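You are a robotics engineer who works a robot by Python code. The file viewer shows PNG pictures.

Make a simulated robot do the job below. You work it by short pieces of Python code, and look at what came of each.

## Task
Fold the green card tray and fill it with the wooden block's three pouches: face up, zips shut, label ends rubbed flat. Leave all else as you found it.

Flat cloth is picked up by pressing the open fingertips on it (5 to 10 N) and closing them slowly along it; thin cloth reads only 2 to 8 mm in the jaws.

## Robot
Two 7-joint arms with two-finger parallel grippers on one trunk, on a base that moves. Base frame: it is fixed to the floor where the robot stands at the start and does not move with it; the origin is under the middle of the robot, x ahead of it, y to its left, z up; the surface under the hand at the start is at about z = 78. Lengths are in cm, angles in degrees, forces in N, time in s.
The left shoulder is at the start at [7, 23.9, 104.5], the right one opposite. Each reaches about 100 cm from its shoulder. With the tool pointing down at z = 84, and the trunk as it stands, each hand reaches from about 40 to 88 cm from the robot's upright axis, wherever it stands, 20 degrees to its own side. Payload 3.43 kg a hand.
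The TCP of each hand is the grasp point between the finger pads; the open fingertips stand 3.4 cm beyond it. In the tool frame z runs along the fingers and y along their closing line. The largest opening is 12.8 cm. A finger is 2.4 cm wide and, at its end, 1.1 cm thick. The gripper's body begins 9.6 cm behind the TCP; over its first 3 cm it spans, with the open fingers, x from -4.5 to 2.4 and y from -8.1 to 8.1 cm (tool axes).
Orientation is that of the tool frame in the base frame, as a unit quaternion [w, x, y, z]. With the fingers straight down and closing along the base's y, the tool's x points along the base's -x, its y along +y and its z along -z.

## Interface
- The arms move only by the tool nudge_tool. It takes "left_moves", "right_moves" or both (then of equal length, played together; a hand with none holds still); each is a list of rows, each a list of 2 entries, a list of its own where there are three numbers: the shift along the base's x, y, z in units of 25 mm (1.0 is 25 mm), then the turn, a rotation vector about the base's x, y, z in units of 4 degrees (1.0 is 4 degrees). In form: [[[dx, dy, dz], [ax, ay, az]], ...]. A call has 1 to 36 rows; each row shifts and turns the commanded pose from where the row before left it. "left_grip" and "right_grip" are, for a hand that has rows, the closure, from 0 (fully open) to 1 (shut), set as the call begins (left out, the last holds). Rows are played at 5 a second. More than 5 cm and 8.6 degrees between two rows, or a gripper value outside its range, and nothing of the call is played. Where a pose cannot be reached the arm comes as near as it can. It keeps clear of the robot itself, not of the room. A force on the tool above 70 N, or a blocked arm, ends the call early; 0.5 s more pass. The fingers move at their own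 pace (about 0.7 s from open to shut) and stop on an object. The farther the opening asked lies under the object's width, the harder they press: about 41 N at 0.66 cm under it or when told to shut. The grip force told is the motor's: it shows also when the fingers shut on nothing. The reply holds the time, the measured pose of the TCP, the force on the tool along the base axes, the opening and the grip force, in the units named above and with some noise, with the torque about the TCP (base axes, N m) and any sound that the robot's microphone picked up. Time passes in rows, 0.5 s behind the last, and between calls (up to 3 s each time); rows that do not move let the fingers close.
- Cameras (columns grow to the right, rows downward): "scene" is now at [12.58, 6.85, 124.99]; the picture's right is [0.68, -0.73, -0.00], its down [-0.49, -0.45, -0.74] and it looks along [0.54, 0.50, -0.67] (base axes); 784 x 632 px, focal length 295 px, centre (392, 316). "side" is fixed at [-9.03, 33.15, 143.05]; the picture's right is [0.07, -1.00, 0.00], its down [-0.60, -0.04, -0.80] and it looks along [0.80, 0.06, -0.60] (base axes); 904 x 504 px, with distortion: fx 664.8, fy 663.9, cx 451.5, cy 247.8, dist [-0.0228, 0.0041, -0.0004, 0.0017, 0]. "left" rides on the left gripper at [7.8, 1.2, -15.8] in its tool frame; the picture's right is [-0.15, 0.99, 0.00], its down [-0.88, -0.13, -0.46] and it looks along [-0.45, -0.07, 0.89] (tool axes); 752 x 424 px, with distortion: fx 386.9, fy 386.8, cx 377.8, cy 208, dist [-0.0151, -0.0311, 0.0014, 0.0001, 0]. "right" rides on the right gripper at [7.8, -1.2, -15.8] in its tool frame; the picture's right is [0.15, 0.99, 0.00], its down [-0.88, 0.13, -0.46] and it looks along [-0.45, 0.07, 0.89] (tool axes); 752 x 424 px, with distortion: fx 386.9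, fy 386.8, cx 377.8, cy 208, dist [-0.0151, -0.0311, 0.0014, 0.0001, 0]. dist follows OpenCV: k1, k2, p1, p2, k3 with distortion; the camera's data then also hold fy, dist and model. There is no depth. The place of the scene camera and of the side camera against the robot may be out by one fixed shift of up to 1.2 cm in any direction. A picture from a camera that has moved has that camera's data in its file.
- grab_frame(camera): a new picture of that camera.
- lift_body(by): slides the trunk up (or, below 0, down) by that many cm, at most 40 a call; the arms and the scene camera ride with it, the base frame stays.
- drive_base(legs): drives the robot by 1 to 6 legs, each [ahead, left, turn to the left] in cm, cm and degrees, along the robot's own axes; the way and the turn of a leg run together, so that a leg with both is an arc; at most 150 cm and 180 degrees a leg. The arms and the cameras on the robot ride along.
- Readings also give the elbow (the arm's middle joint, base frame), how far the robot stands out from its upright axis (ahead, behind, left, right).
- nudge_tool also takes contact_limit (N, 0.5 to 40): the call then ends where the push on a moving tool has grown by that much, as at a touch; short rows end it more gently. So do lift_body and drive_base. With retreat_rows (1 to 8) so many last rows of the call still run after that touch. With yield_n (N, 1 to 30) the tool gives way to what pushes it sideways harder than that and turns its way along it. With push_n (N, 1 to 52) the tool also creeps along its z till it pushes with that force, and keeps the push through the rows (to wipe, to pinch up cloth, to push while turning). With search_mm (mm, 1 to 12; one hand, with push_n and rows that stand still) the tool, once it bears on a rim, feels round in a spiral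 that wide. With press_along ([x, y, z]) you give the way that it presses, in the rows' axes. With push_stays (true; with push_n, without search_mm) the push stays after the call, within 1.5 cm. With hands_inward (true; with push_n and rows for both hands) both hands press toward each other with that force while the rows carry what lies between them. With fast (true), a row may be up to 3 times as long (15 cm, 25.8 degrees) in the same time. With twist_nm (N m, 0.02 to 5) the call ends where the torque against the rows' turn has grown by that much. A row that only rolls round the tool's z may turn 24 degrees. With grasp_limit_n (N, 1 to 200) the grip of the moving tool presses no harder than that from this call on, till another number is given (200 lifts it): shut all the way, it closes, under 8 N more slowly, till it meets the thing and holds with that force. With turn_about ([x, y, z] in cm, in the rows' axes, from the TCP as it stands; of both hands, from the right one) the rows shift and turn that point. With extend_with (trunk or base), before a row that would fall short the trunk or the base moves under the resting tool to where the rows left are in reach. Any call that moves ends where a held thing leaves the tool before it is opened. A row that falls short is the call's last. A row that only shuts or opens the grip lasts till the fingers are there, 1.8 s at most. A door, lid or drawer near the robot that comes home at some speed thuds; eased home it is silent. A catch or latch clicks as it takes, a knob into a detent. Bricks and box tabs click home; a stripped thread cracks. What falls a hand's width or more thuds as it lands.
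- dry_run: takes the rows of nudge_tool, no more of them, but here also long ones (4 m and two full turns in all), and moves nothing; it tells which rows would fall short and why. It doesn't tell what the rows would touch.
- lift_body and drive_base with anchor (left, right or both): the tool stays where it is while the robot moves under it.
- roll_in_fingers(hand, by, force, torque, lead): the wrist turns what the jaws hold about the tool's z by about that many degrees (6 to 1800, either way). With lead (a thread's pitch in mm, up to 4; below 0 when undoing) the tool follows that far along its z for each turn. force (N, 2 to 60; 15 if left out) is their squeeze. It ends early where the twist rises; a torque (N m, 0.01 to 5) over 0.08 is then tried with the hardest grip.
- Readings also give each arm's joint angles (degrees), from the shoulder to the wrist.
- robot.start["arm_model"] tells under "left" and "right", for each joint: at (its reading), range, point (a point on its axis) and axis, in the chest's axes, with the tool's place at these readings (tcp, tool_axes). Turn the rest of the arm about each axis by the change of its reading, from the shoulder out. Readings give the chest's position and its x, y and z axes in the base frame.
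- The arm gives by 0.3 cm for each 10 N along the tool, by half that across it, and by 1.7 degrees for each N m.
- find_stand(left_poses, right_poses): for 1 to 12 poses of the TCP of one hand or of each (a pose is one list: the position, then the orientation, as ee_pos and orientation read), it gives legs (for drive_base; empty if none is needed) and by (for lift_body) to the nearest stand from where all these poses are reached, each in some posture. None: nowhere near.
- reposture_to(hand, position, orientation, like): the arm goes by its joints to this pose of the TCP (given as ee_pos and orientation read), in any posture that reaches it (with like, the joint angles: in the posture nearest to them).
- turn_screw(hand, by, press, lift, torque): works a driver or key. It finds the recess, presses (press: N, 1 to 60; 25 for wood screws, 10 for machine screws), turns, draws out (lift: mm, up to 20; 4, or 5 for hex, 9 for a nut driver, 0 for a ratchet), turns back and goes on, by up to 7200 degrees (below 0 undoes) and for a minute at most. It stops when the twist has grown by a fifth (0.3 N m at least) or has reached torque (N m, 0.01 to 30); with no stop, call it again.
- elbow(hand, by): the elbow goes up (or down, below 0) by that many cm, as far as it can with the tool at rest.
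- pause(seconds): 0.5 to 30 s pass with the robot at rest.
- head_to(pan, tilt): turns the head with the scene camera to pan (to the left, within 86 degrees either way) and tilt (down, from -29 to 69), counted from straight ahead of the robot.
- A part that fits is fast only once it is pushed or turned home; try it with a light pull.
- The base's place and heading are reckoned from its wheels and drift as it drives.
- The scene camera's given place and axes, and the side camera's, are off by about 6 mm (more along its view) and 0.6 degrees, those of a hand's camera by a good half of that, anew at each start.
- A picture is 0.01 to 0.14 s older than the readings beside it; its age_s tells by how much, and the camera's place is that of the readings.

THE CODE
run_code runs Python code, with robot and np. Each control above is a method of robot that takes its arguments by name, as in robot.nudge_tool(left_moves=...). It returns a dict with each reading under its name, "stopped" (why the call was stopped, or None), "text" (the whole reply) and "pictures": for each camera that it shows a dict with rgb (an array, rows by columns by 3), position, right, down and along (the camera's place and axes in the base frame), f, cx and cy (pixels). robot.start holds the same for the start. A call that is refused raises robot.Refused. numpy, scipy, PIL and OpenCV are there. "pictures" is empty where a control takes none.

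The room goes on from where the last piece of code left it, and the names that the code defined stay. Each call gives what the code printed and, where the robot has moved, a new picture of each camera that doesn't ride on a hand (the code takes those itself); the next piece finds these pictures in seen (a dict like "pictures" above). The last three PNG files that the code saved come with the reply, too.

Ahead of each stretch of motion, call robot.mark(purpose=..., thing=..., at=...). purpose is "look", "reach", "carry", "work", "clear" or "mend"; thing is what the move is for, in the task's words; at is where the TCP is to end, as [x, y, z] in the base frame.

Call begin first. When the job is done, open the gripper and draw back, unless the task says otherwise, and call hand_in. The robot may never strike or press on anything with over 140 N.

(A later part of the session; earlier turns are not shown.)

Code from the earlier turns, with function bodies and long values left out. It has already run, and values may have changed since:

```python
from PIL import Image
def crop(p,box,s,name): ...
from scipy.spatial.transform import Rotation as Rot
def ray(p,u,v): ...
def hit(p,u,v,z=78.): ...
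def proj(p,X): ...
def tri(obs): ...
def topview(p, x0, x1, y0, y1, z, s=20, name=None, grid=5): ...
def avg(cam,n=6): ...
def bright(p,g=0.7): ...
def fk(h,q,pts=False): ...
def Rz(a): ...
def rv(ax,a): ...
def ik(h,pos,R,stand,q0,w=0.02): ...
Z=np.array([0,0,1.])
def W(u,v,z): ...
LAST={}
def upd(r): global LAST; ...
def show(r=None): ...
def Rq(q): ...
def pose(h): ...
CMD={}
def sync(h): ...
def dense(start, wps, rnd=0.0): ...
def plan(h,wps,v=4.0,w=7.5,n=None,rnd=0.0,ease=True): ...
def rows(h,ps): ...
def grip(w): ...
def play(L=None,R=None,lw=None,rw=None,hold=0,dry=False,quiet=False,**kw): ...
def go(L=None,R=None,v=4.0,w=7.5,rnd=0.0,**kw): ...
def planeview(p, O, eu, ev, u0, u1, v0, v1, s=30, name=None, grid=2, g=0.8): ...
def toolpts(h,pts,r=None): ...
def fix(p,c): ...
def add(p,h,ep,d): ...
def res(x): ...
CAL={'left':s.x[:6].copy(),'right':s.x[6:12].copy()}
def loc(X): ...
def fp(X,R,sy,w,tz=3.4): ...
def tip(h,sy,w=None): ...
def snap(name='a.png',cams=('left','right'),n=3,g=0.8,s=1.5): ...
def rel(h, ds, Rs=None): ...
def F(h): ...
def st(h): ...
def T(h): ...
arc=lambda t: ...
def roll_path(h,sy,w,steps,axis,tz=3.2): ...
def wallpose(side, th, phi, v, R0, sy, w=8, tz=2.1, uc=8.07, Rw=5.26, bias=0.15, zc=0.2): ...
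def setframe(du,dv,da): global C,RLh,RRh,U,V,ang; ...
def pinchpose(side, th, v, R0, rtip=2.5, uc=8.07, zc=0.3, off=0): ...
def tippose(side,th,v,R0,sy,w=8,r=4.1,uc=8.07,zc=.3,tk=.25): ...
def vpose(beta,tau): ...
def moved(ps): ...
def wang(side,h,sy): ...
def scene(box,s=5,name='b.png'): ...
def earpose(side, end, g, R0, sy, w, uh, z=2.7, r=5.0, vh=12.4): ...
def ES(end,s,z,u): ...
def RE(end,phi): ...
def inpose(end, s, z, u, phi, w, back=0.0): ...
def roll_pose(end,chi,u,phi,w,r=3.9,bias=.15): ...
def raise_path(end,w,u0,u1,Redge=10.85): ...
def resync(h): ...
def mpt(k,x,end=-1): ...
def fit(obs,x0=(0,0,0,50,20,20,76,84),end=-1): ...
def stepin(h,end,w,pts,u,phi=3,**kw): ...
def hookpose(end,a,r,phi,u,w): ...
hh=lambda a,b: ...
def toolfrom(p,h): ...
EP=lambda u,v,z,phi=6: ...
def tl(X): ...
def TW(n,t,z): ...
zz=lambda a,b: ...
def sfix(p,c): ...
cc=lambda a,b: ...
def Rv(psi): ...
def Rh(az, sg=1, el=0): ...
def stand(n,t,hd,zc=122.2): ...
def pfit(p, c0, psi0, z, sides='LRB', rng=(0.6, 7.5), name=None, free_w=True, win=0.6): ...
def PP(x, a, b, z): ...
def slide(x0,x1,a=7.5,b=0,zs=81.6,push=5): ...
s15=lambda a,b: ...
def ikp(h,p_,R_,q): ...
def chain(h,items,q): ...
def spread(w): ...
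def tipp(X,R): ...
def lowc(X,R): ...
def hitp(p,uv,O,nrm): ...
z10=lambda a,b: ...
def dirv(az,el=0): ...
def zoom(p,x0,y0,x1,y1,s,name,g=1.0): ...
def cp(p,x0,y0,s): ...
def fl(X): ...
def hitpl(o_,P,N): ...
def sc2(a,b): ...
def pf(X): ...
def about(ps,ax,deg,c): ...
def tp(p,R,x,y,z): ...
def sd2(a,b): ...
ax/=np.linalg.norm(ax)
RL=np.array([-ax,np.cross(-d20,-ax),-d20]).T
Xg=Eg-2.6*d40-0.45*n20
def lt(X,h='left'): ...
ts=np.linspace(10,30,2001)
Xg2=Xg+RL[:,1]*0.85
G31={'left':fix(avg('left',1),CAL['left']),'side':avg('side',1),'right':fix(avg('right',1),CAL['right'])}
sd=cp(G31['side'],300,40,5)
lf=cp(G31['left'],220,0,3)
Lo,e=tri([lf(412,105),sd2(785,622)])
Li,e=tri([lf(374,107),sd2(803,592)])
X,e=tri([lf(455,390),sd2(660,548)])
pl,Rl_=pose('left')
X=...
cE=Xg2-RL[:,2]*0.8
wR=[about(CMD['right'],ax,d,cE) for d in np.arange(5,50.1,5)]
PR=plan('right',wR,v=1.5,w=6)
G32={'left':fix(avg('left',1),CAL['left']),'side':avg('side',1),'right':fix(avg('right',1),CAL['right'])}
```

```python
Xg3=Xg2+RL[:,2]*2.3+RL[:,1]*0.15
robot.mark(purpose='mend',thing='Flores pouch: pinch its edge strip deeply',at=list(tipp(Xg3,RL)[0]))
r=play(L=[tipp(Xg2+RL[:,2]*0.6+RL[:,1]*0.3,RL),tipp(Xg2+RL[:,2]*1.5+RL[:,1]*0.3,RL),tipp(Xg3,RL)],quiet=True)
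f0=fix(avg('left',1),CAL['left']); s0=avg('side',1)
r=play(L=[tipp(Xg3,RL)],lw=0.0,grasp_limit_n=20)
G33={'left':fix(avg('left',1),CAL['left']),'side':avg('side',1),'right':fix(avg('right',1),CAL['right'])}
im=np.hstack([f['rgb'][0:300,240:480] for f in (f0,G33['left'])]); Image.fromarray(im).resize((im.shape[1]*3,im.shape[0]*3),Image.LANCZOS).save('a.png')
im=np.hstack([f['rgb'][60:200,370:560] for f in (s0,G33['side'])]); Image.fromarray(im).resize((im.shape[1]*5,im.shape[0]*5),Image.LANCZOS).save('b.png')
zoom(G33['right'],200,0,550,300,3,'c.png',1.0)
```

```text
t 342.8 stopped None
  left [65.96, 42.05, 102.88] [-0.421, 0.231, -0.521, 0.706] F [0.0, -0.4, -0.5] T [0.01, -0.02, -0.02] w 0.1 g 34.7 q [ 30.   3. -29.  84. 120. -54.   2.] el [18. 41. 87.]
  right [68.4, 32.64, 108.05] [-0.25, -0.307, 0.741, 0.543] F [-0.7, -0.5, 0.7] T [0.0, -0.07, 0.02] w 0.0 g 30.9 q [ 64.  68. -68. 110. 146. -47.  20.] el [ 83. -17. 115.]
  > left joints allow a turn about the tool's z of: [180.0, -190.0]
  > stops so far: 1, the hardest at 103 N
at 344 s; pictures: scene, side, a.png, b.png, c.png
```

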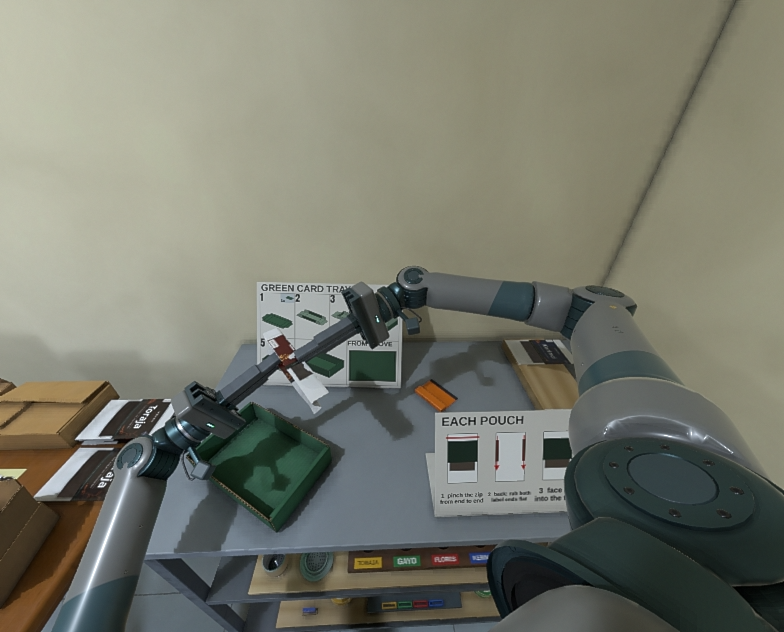

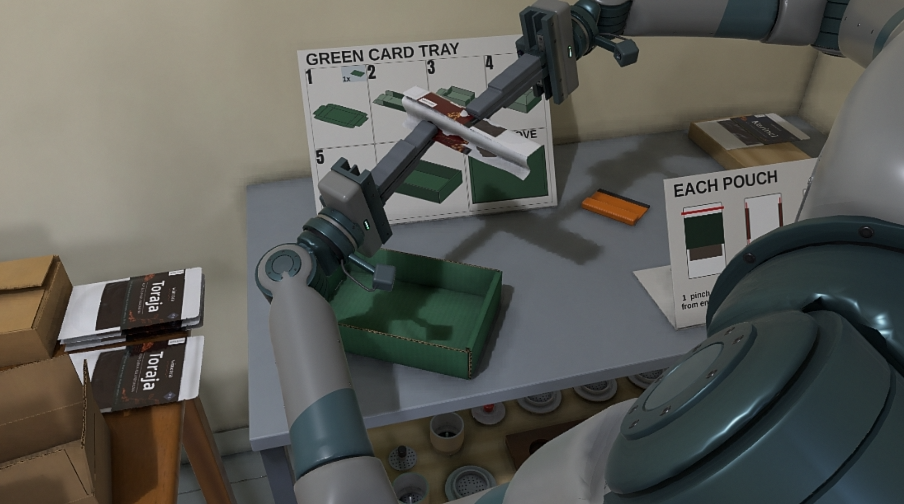

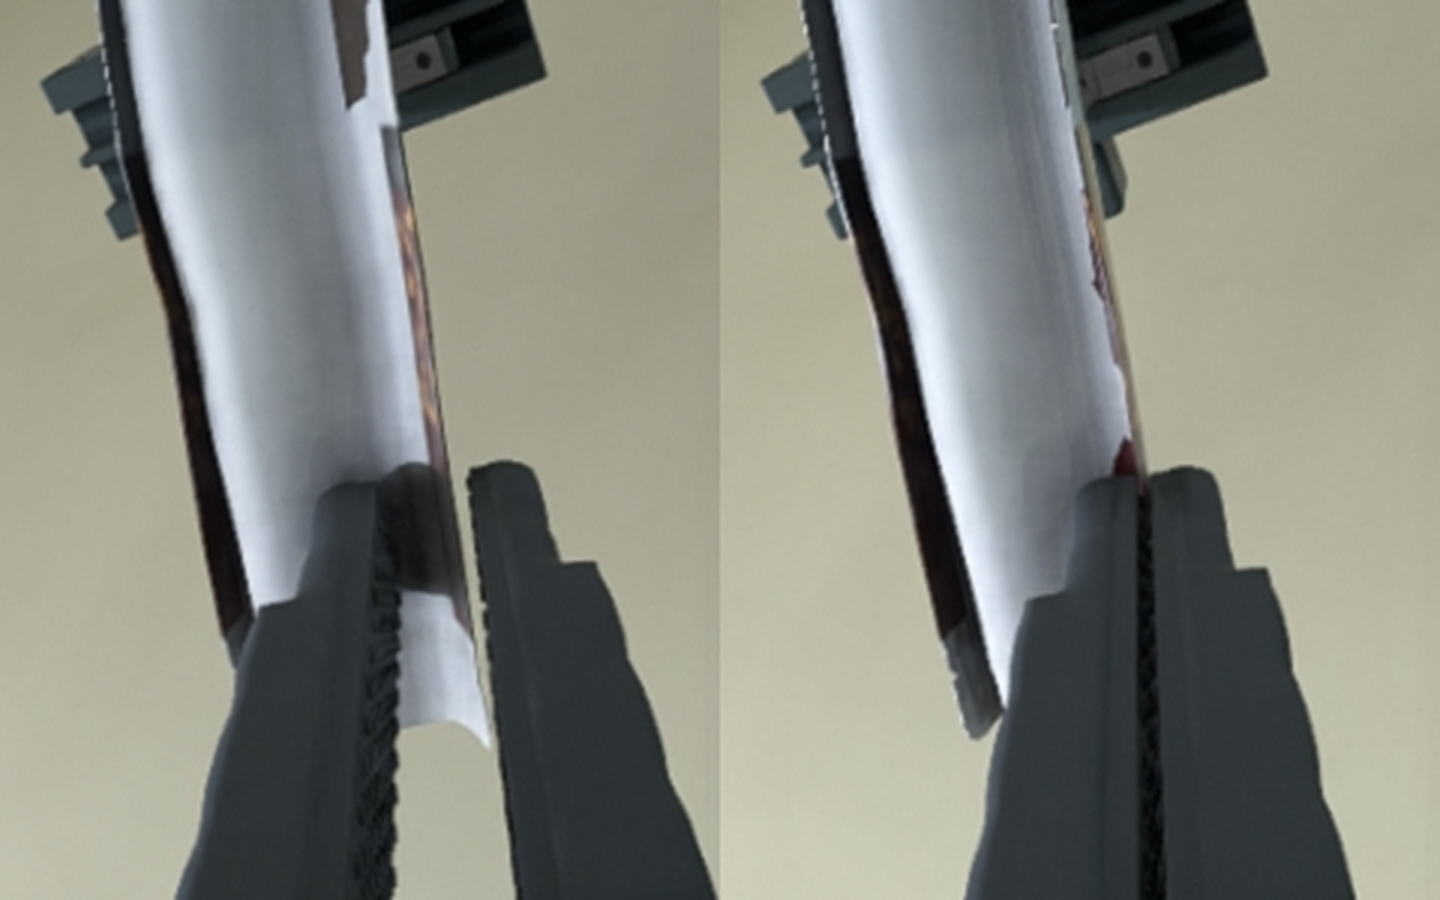

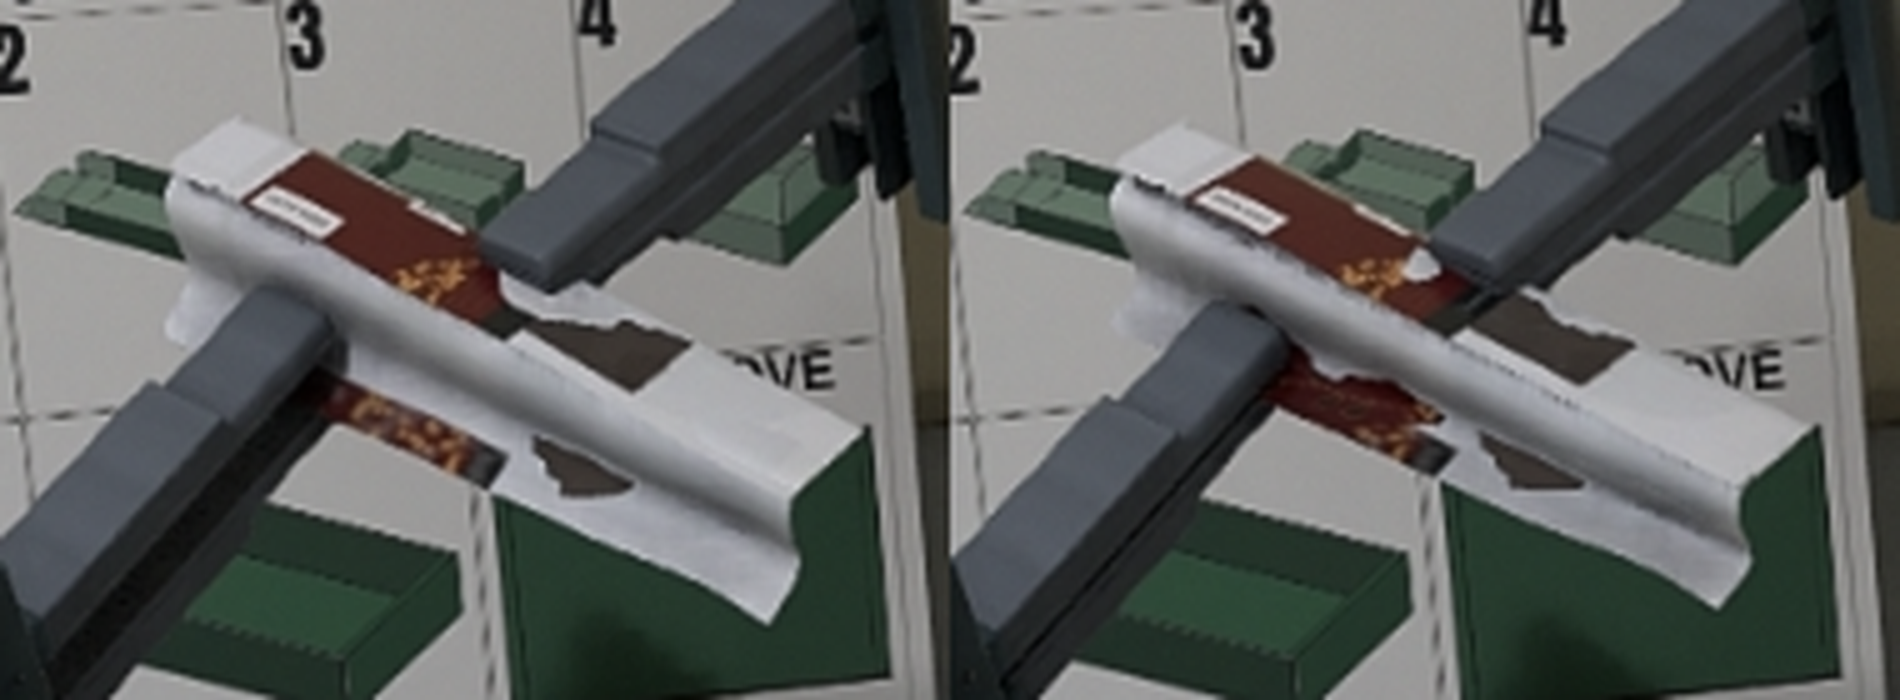

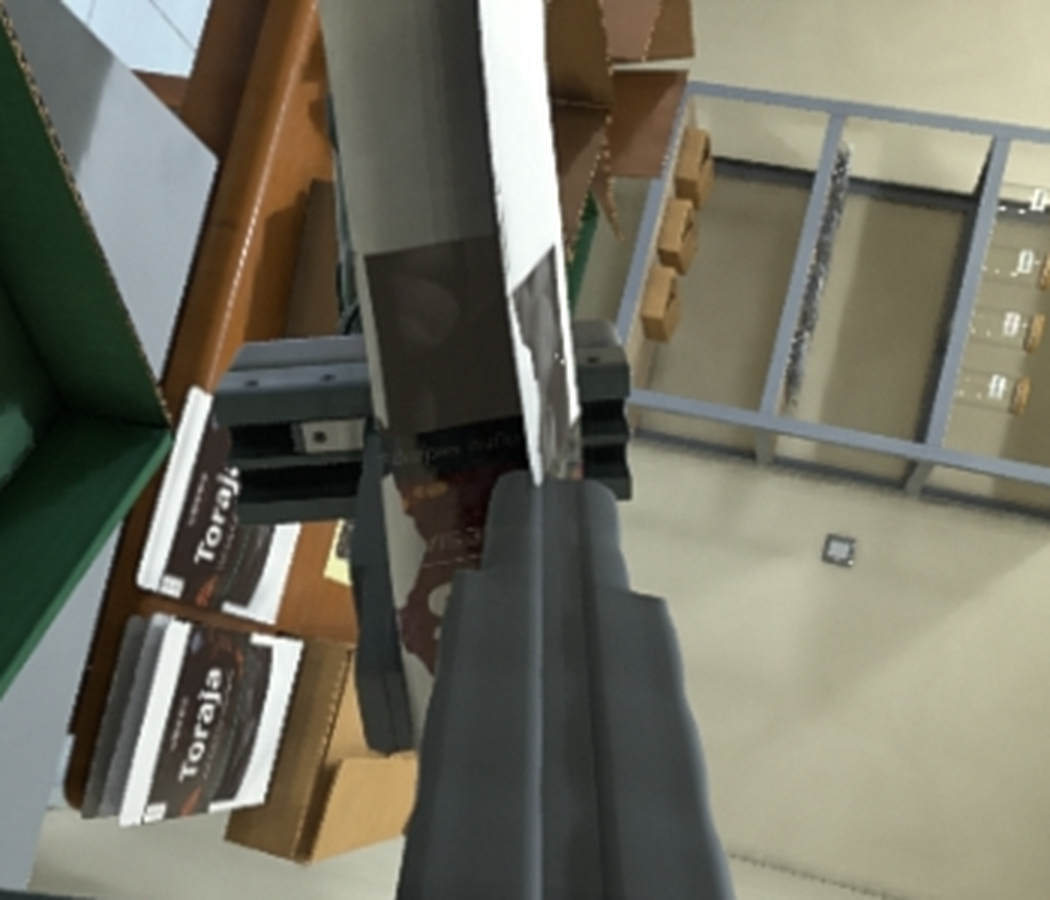

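```python
XRt=(tip('right',1)+tip('right',-1))/2; print('right tips in left frame',lt(XRt), (RL.T@pose('right')[1]).round(2))
x0=lt(XRt)[0]
Rr0=CMD['right'][1]
zr=RL.T@Rr0[:,2]; ang=np.degrees(np.arctan2(zr[1],-zr[2])); print('angle off line',ang)
tgt=Xg3+RL@np.array([x0,-0.2,6.3])
Rr1=Rot.from_rotvec(np.radians(max(0,ang-10))*ax).as_matrix()@Rr0
print((RL.T@Rr1[:,2]).round(2))
chain('right',[('r',*tipp(tgt,Rr1))],np.array(LAST['right_joint angles']))
XR0=CMD['right'][0]+3.4*Rr0[:,2]
mid=(XR0+tgt)/2+RL@np.array([0,-0.5,0.5])
wR=[tipp(mid,Rot.from_rotvec(np.radians(max(0,ang-10)/2)*ax).as_matrix()@Rr0),tipp(tgt,Rr1)]
robot.mark(purpose='mend',thing='Flores pouch: pull its folds straight',at=list(wR[-1][0]))
r=go(R=wR,v=0.7,w=4,rnd=1,contact_limit=4,hold=1)
def look3(boxs=(370,50,590,200),nm=None):
    G={'left':fix(avg('left',1),CAL['left']),'side':avg('side',1),'right':fix(avg('right',1),CAL['right'])}
    zoom(G['side'],*boxs,6,'b.png',1.1); zoom(G['right'],150,0,600,330,3,'c.png',1.0); zoom(G['left'],150,0,600,330,3,'a.png',1.0); return G
G34=look3()
```

```text
right tips in left frame [ 5.51 -3.14  2.  ] [[ 0.97 -0.2  -0.13]
 [-0.21 -0.98 -0.05]
 [-0.12  0.08 -0.99]]
angle off line -2.575732749876308
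[-0.13 -0.04 -0.99]
r        [ 52.  67. -53. 103. 144. -58.  19.] e 0.00 mg 19 elbow [ 72. -42. 112.] wrist [ 90. -13. 114.]
t 347.1 stopped None
  left [65.98, 42.04, 102.87] [-0.421, 0.231, -0.521, 0.705] F [0.1, 0.4, 0.3] T [-0.02, 0.03, -0.02] w 0.09 g 34.6 q [ 30.   3. -29.  84. 120. -54.   2.] el [18. 41. 87.]
  right [73.0, 29.85, 106.7] [-0.25, -0.307, 0.741, 0.543] F [-0.1, -1.0, 0.2] T [0.02, 0.02, 0.01] w 0.0 g 28.9 q [ 61.  70. -66. 104. 150. -54.  13.] el [ 82. -19. 115.]
  > right joints allow a turn about the tool's z of: [170.0, -210.0]
  > stops so far: 1, the hardest at 103 N
at 348 s; pictures: scene, side, b.png, c.png, a.png
```

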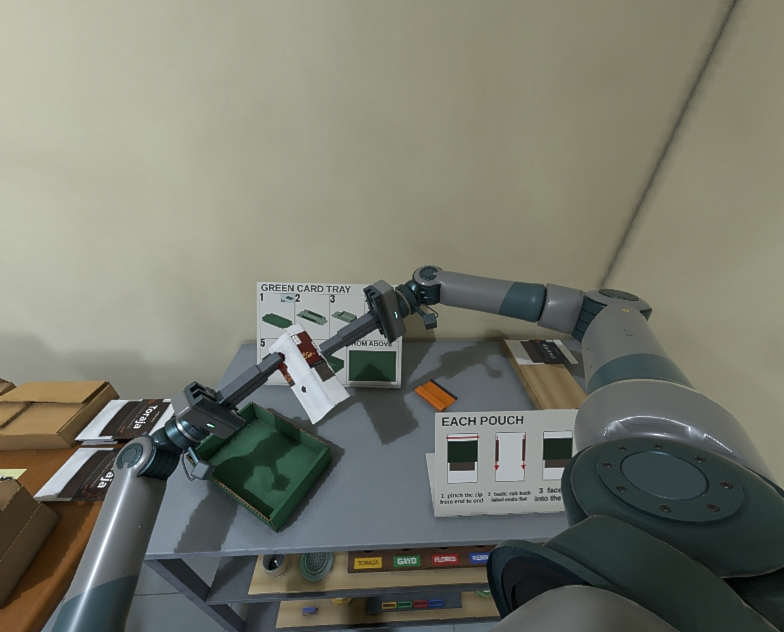

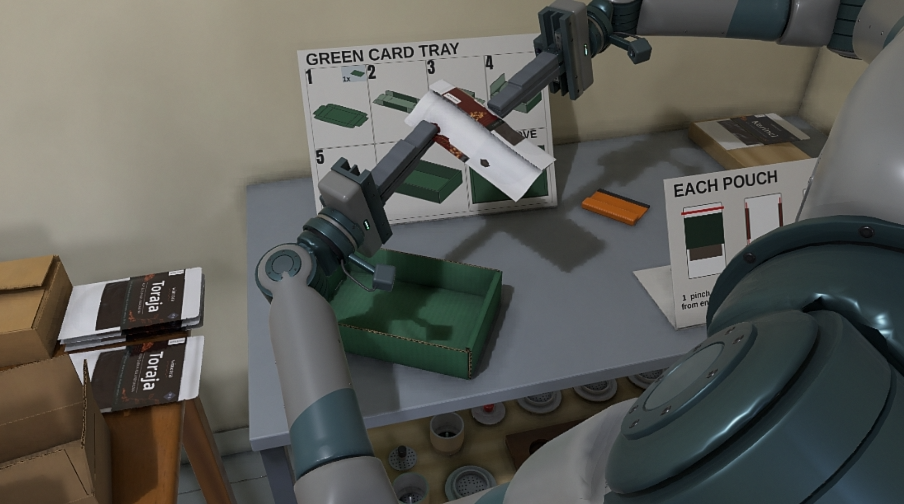

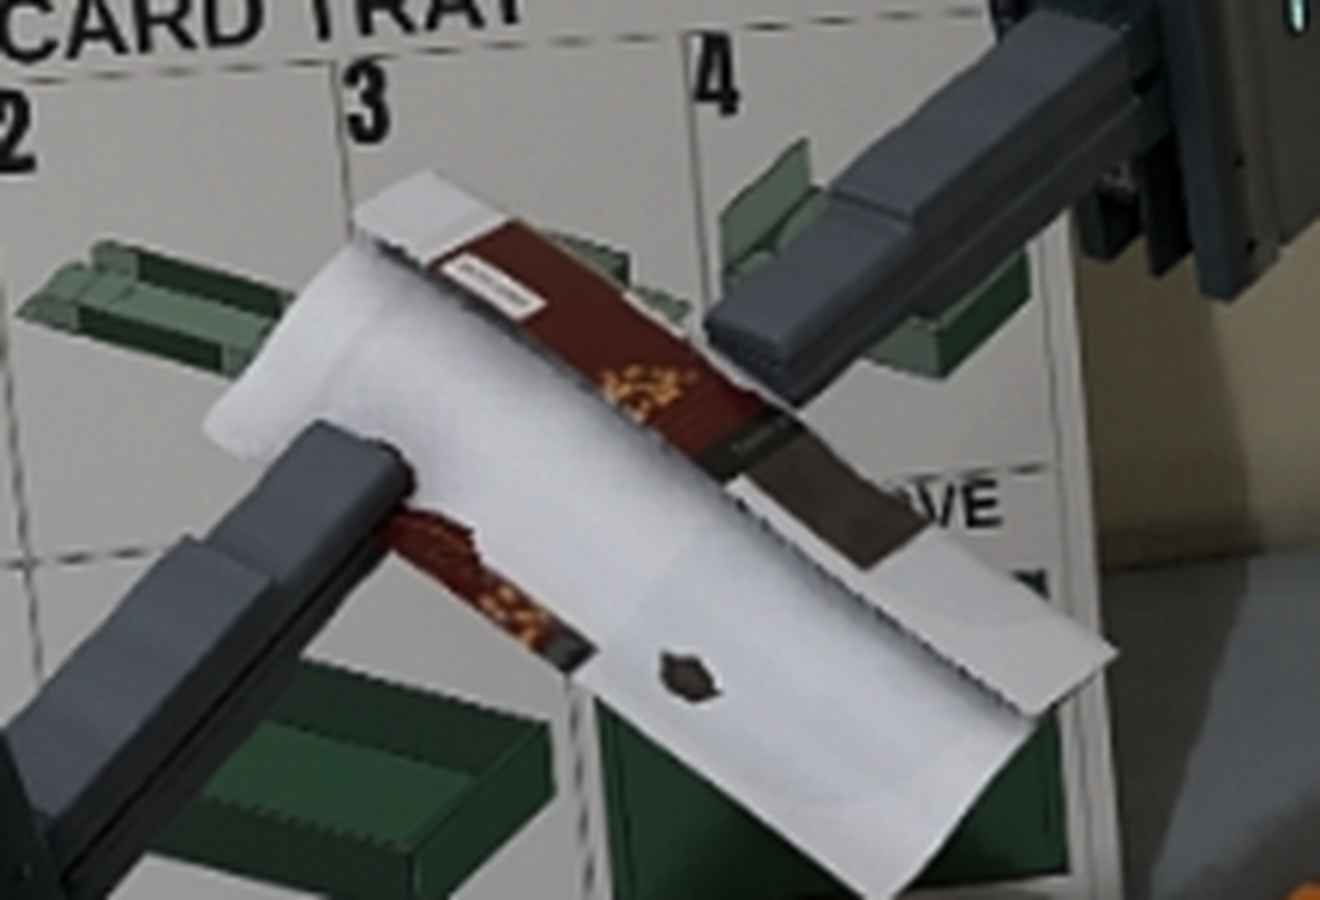

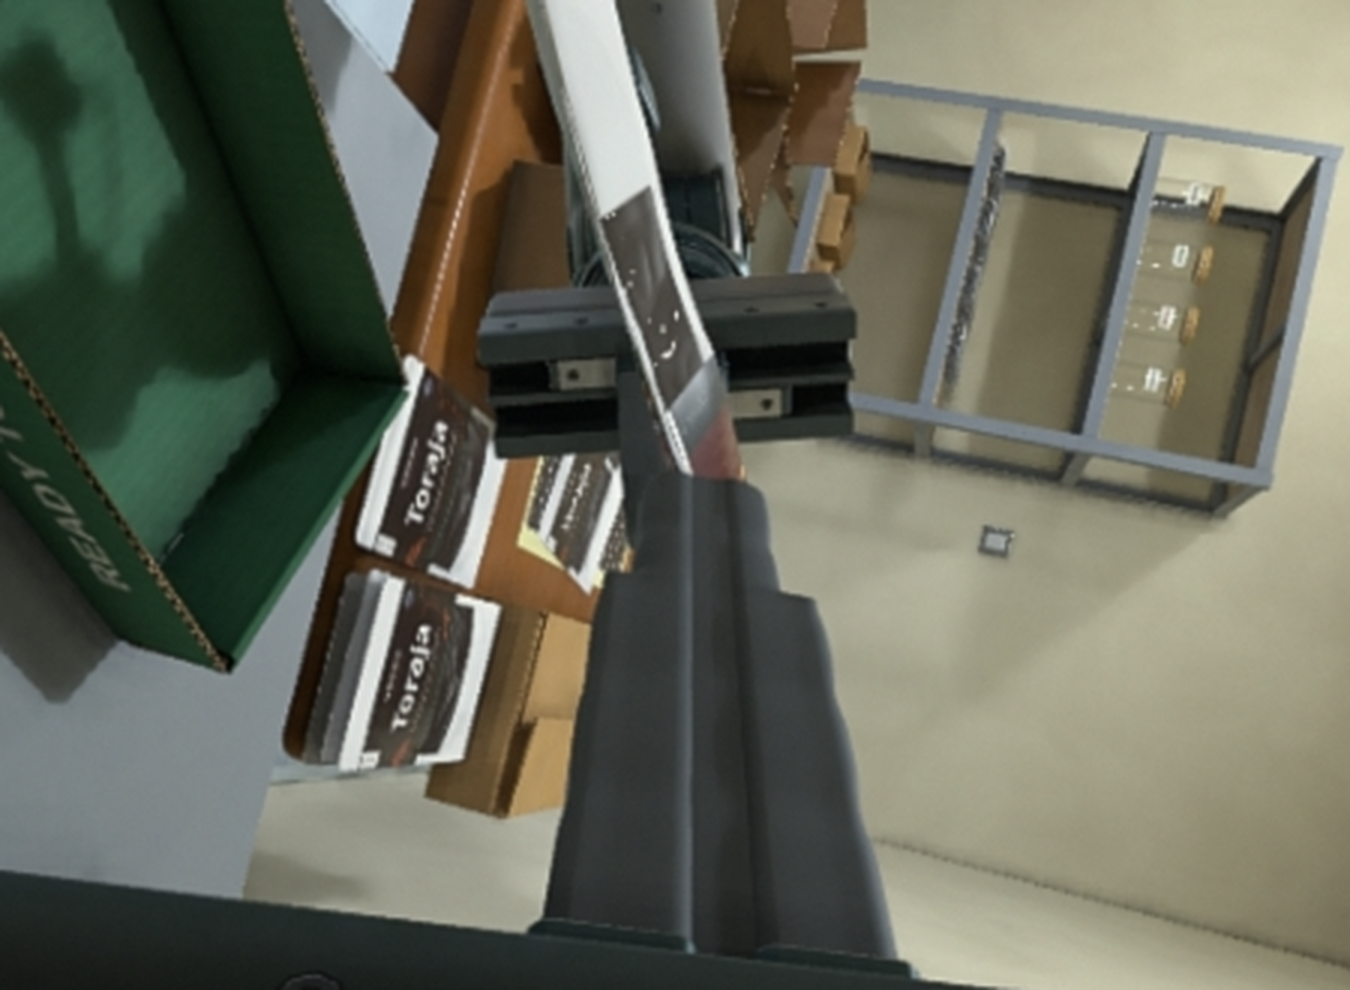

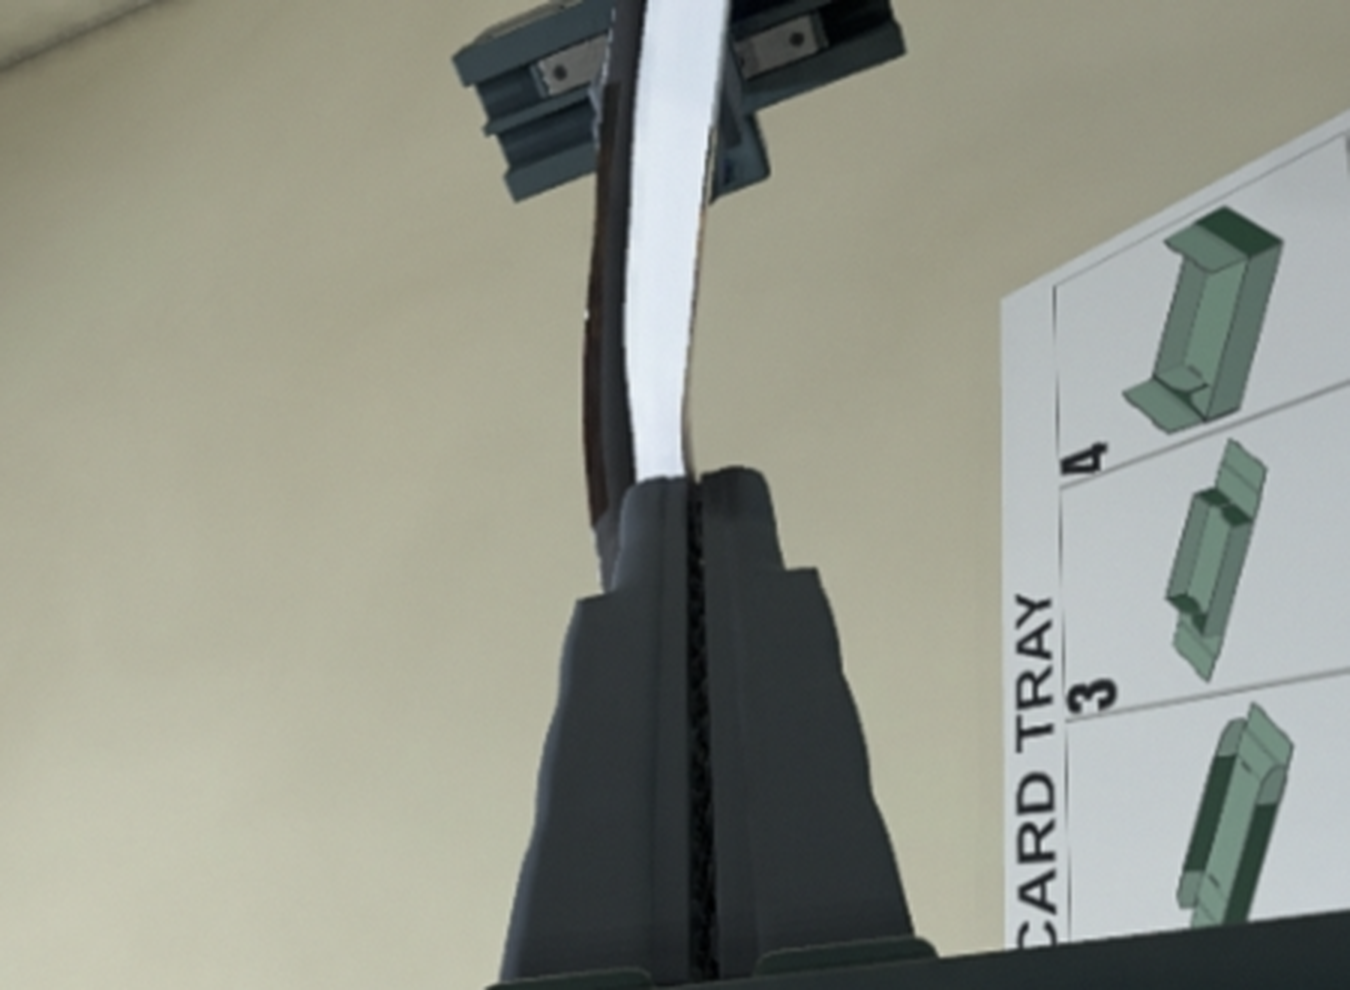

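```python
pr,Rr=CMD['right']
XH=TW(70,24,103); aH=-55; hz=dirv(aH); hy=dirv(aH+90)
RH=np.array([-Z,np.cross(hz,-Z),hz]).T
pV=tipp(XH+hz*4+Z*8.5,Rv(125))
wR=[(pr-Rr[:,2]*4.5+Z*0.5,Rr),(pr-Rr[:,2]*5+Z*7,Rot.from_rotvec(0.45*Rot.from_matrix(pV[1]@Rr.T).as_rotvec()).as_matrix()@Rr),pV]
print(np.degrees(Rot.from_matrix(pV[1]@Rr.T).magnitude()),np.degrees(Rot.from_matrix(RH@RL.T).magnitude()))
chain('right',[('r',*w_) for w_ in wR],np.array(LAST['right_joint angles'])); chain('left',[('l',*tipp(XH,RH))],np.array(LAST['left_joint angles']))
PR=[CMD['right']]*2+plan('right',wR,v=2.0,w=7,rnd=2); n=len(PR)
PL=[CMD['left']]*4+plan('left',[tipp(XH,RH)],n=n-4)
print(n)
for a,b in zip(PL,PR):
    d=a[1].T@(b[0]+3.4*b[1][:,2]-a[0])-[0,0,3.4]; print(d.round(1),end=' ')
play(PL,PR,dry=True)
```

```text
116.13234019192011 84.69067302258226
r        [ 48.  69. -44.  99. 144. -65.  19.] e 0.00 mg 19 elbow [ 71. -44. 112.] wrist [ 92. -17. 116.]
r        [ 89.  59. -72.  90. 132. -95.  -3.] e 0.00 mg 19 elbow [ 77. -35. 122.] wrist [ 94.  -7. 132.]
r        [110.  27. -93.  96. 108. -94. -21.] e 0.00 mg 20 elbow [ 77. -13. 135.] wrist [ 72.  21. 139.]
l        [ 33.  16. -25.  98. 104. -64. -56.] e 0.00 mg 38 elbow [24. 42. 89.] wrist [ 55.  46. 103.]
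23
[ 5.5 -0.2  6.3] [ 5.5 -0.2  6.3] [ 5.6 -0.3  7.3] [ 5.8 -0.4  9.2] [ 5.9 -1.1 11.1] [ 5.5 -2.2 12.4] [ 5.  -3.2 13.4] [ 4.3 -4.2 14.3] [ 3.4 -5.1 15.2] [ 2.4 -5.9 16.1] [ 1.2 -6.6 16.8] [-0.1 -7.  17.1] [-1.4 -7.2 16.5] [-2.6 -7.  15.2] [-3.7 -6.7 13.9] [-4.7 -6.2 12.6] [-5.7 -5.5 11.3] [-6.5 -4.7  9.9] [-7.2 -3.8  8.6] [-7.8 -2.9  7.3] [-8.2 -1.8  6. ] [-8.4 -0.6  4.7] [-8.5  0.   4. ] every row is in reach
at 352 s; pictures: scene, side
```

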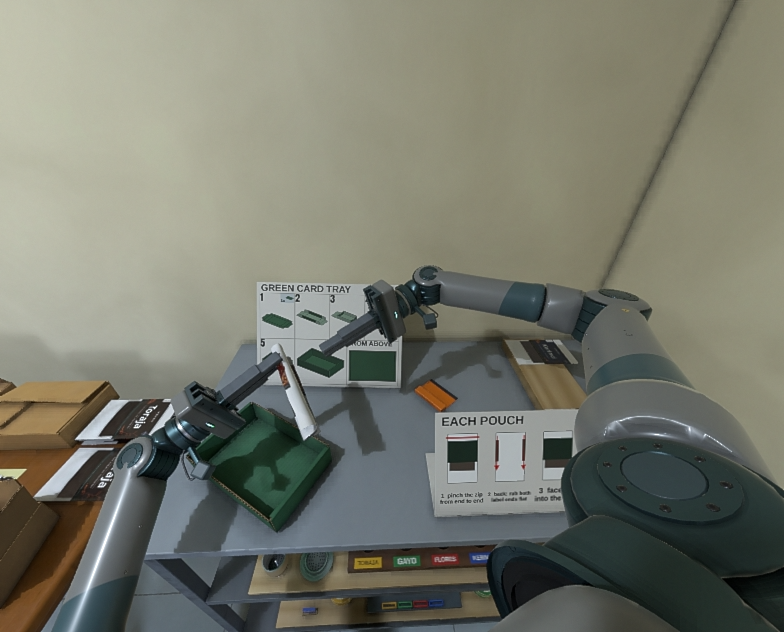

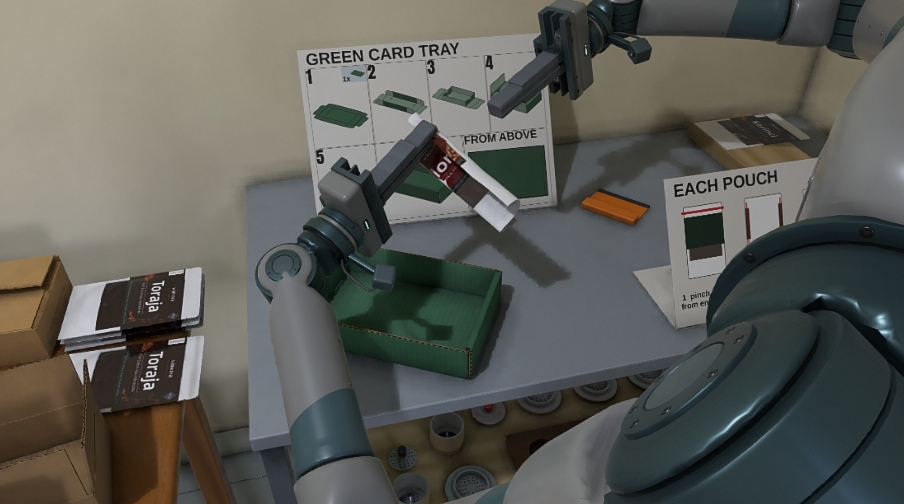

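```python
G35={'left':fix(avg('left',2),CAL['left']),'side':avg('side',2),'right':fix(avg('right',2),CAL['right'])}
zoom(G35['side'],370,90,560,250,6,'b.png',1.0); zoom(G35['right'],0,0,752,424,2,'c.png',0.9); zoom(G35['left'],0,0,752,424,2,'a.png',0.9)
r=upd(robot.pause(seconds=0.5)); print(r['text'])
```

```text
clock: 358.8
left_ee_pos: [65.97, 42.04, 102.88]
left_orientation: [-0.421, 0.231, -0.521, 0.706]
left_contact_force: [0.4, -0.8, -0.4]
left_mean force: [-0.07, 0.2, 0.14]
left_torque: [0.02, -0.03, 0.01]
left_gripper_width: 0.05
left_grip_force: 33.3
left_joint angles: [30.4, 3.4, -29.2, 84.3, 119.9, -53.8, 2.0]
left_elbow: [17.8, 41.43, 86.65]
right_ee_pos: [73.0, 29.86, 106.7]
right_orientation: [-0.25, -0.307, 0.741, 0.543]
right_contact_force: [-0.3, -0.6, 0.0]
right_mean force: [-0.02, -0.1, -0.3]
right_torque: [-0.02, 0.02, 0.0]
right_gripper_width: 0.0
right_grip_force: 29.1
right_joint angles: [60.6, 70.3, -65.5, 103.9, 149.9, -54.4, 13.1]
right_elbow: [82.36, -18.77, 114.98]
trunk travel left (down, up): [-70.3, 23.7]
robot x, y, heading: [18.26, 1.59, 52.7]
stands out: [65.5, 29.9, 32.1, 71.3]
chest position: [18.84, 1.76, 122.17]
chest axes: [[0.607, 0.7947, -0.0035], [-0.7947, 0.607, 0.0018], [0.0036, 0.0017, 1.0]]
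head pan, tilt: [-38.0, 33.0]
stops so far: 1, the hardest at 103 N
at 359 s; pictures: scene, side, b.png, c.png, a.png
```

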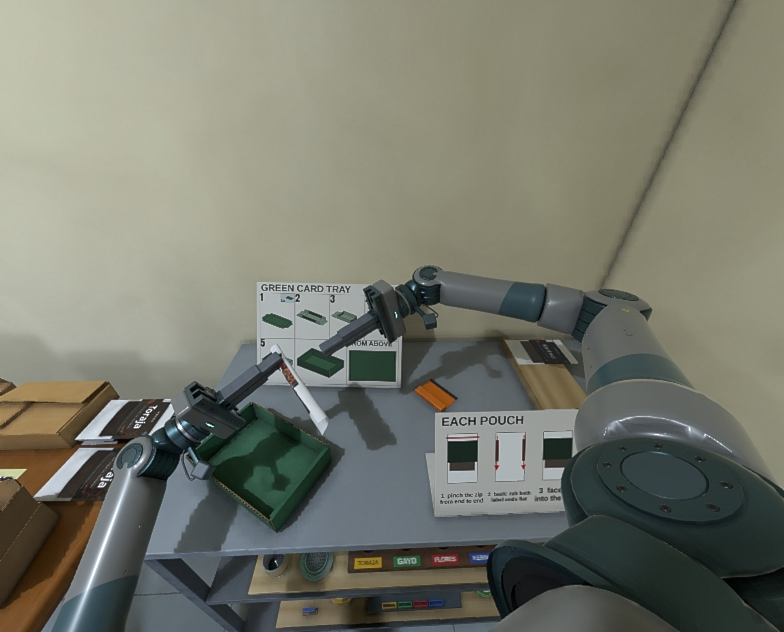

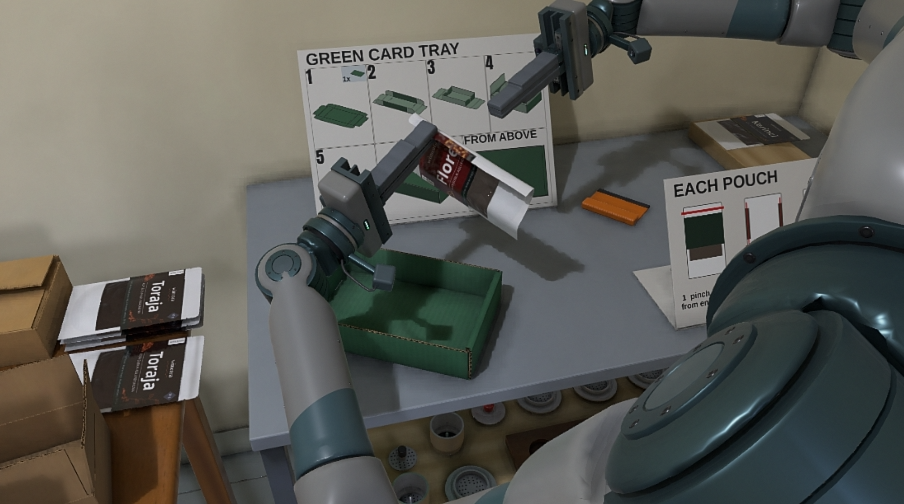

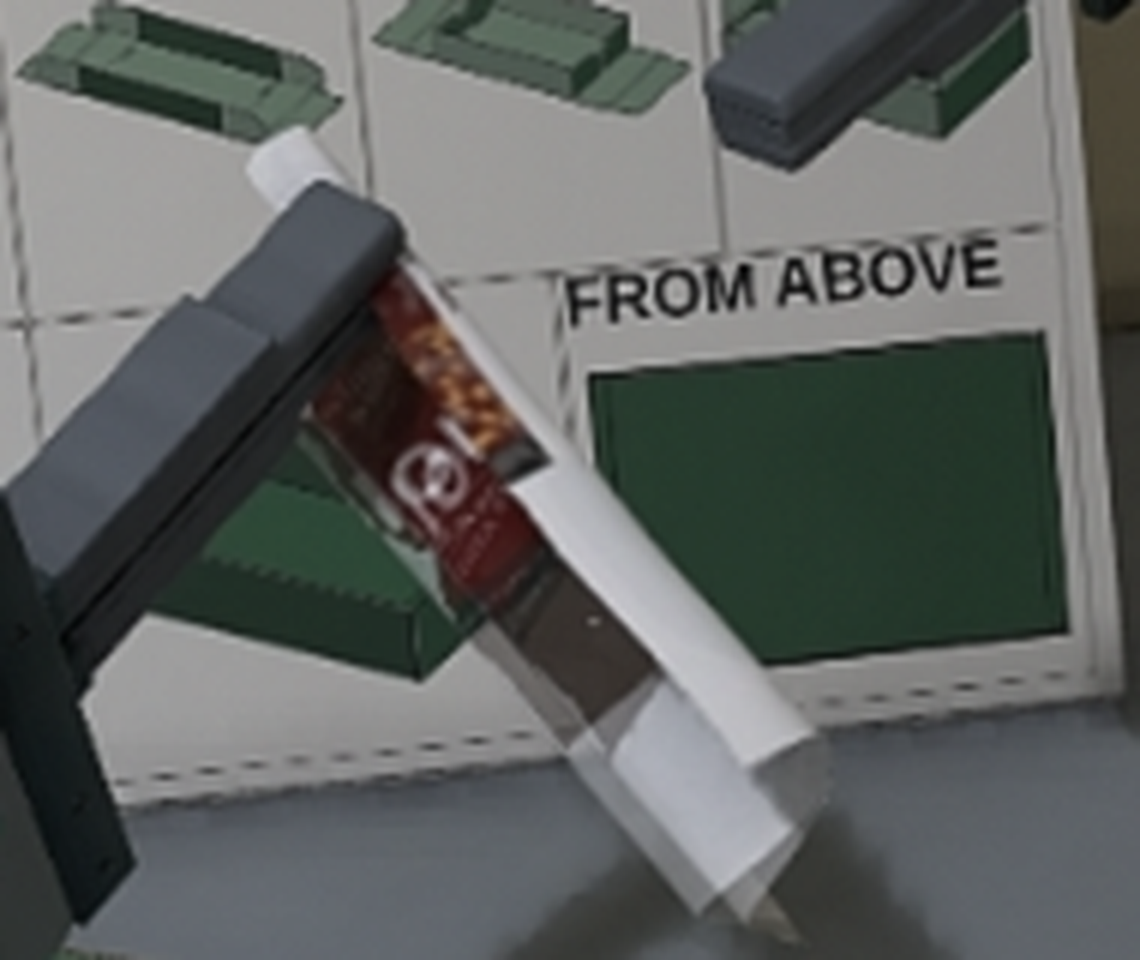

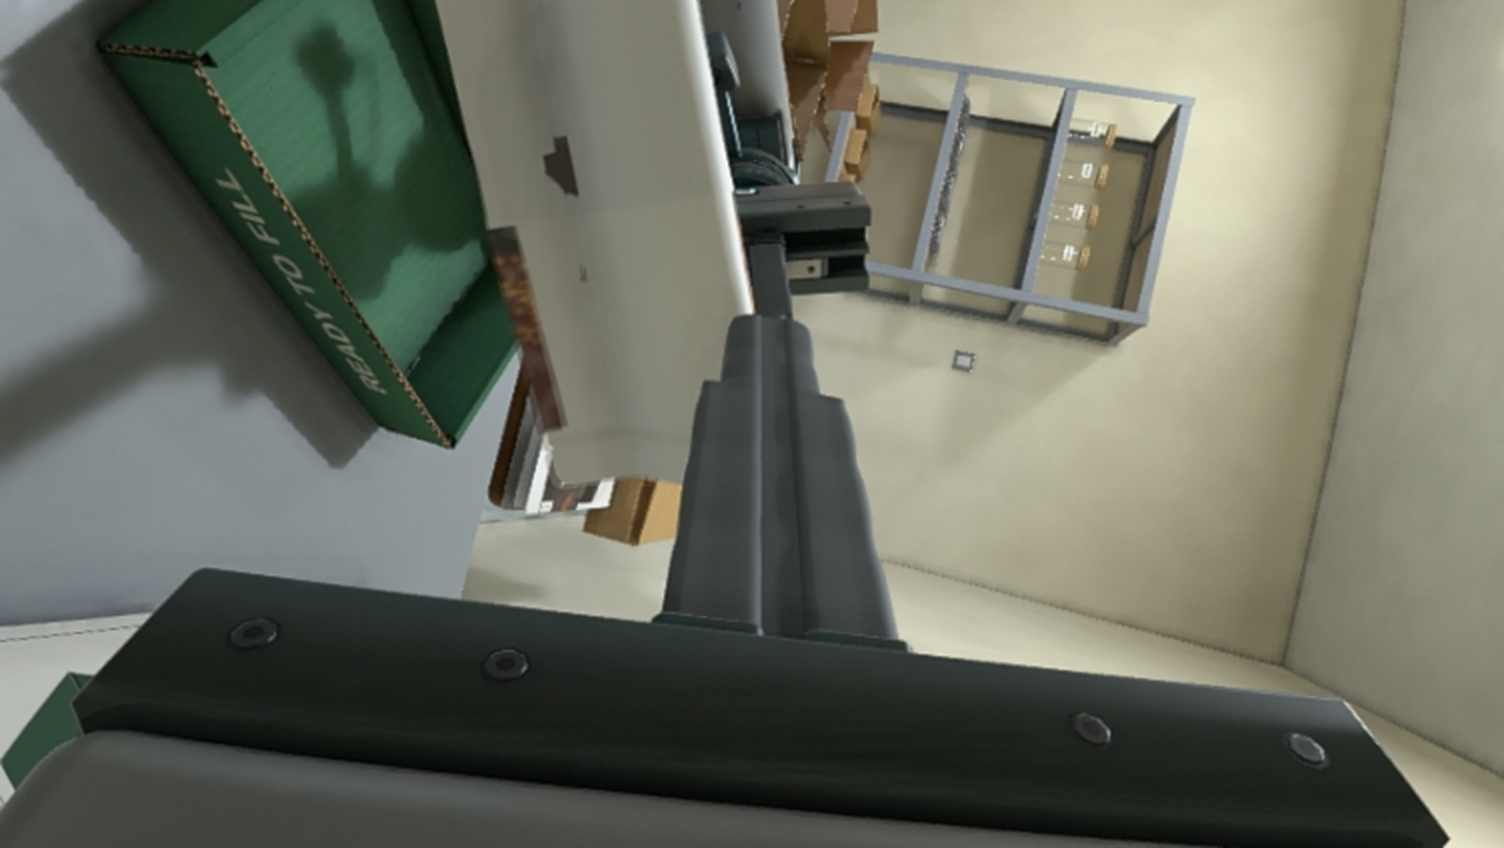

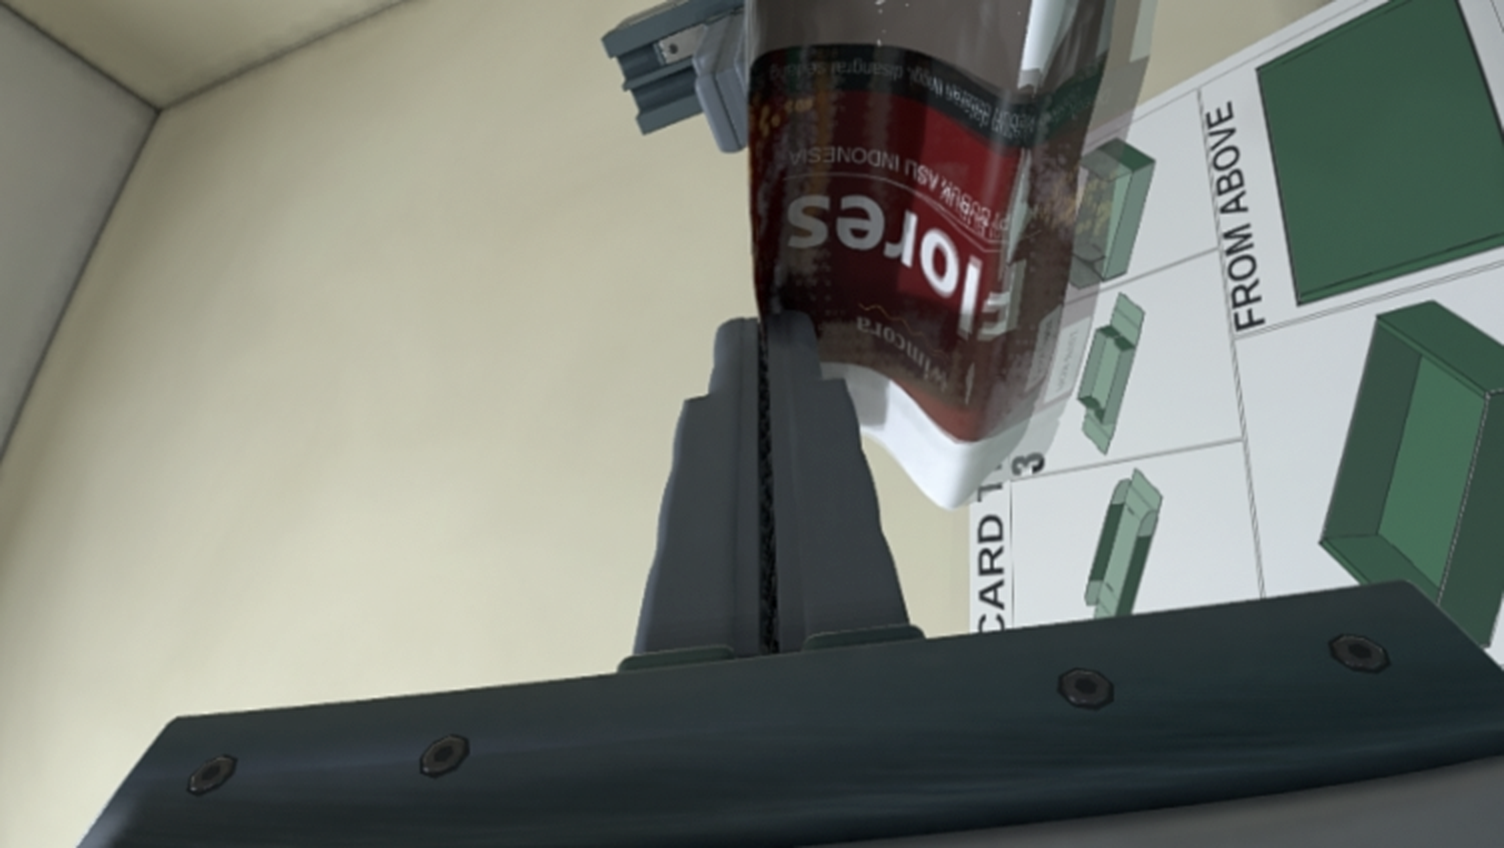

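```python
r=play(L=[CMD['left']]*3,lw=0.0,grasp_limit_n=8,quiet=True); print(LAST['left_gripper_width'],LAST['left_grip_force'],LAST['stopped'])
fr=[avg('side',1) for i in range(4)]
im=np.hstack([f['rgb'][90:260,390:550] for f in fr]); Image.fromarray(im).resize((im.shape[1]*3,im.shape[0]*3),Image.LANCZOS).save('b.png')
zoom(avg('left',1),250,0,650,330,3,'a.png',0.9)
r=upd(robot.pause(seconds=0.5)); print(LAST['left_gripper_width'],LAST['left_grip_force'])
```

```text
0.06 33.2 stopped in row 2 (right hand): the held thing left the tool; the commanded pose is now the measured one
0.04 32.2
at 366 s; pictures: scene, side, b.png, a.png
```

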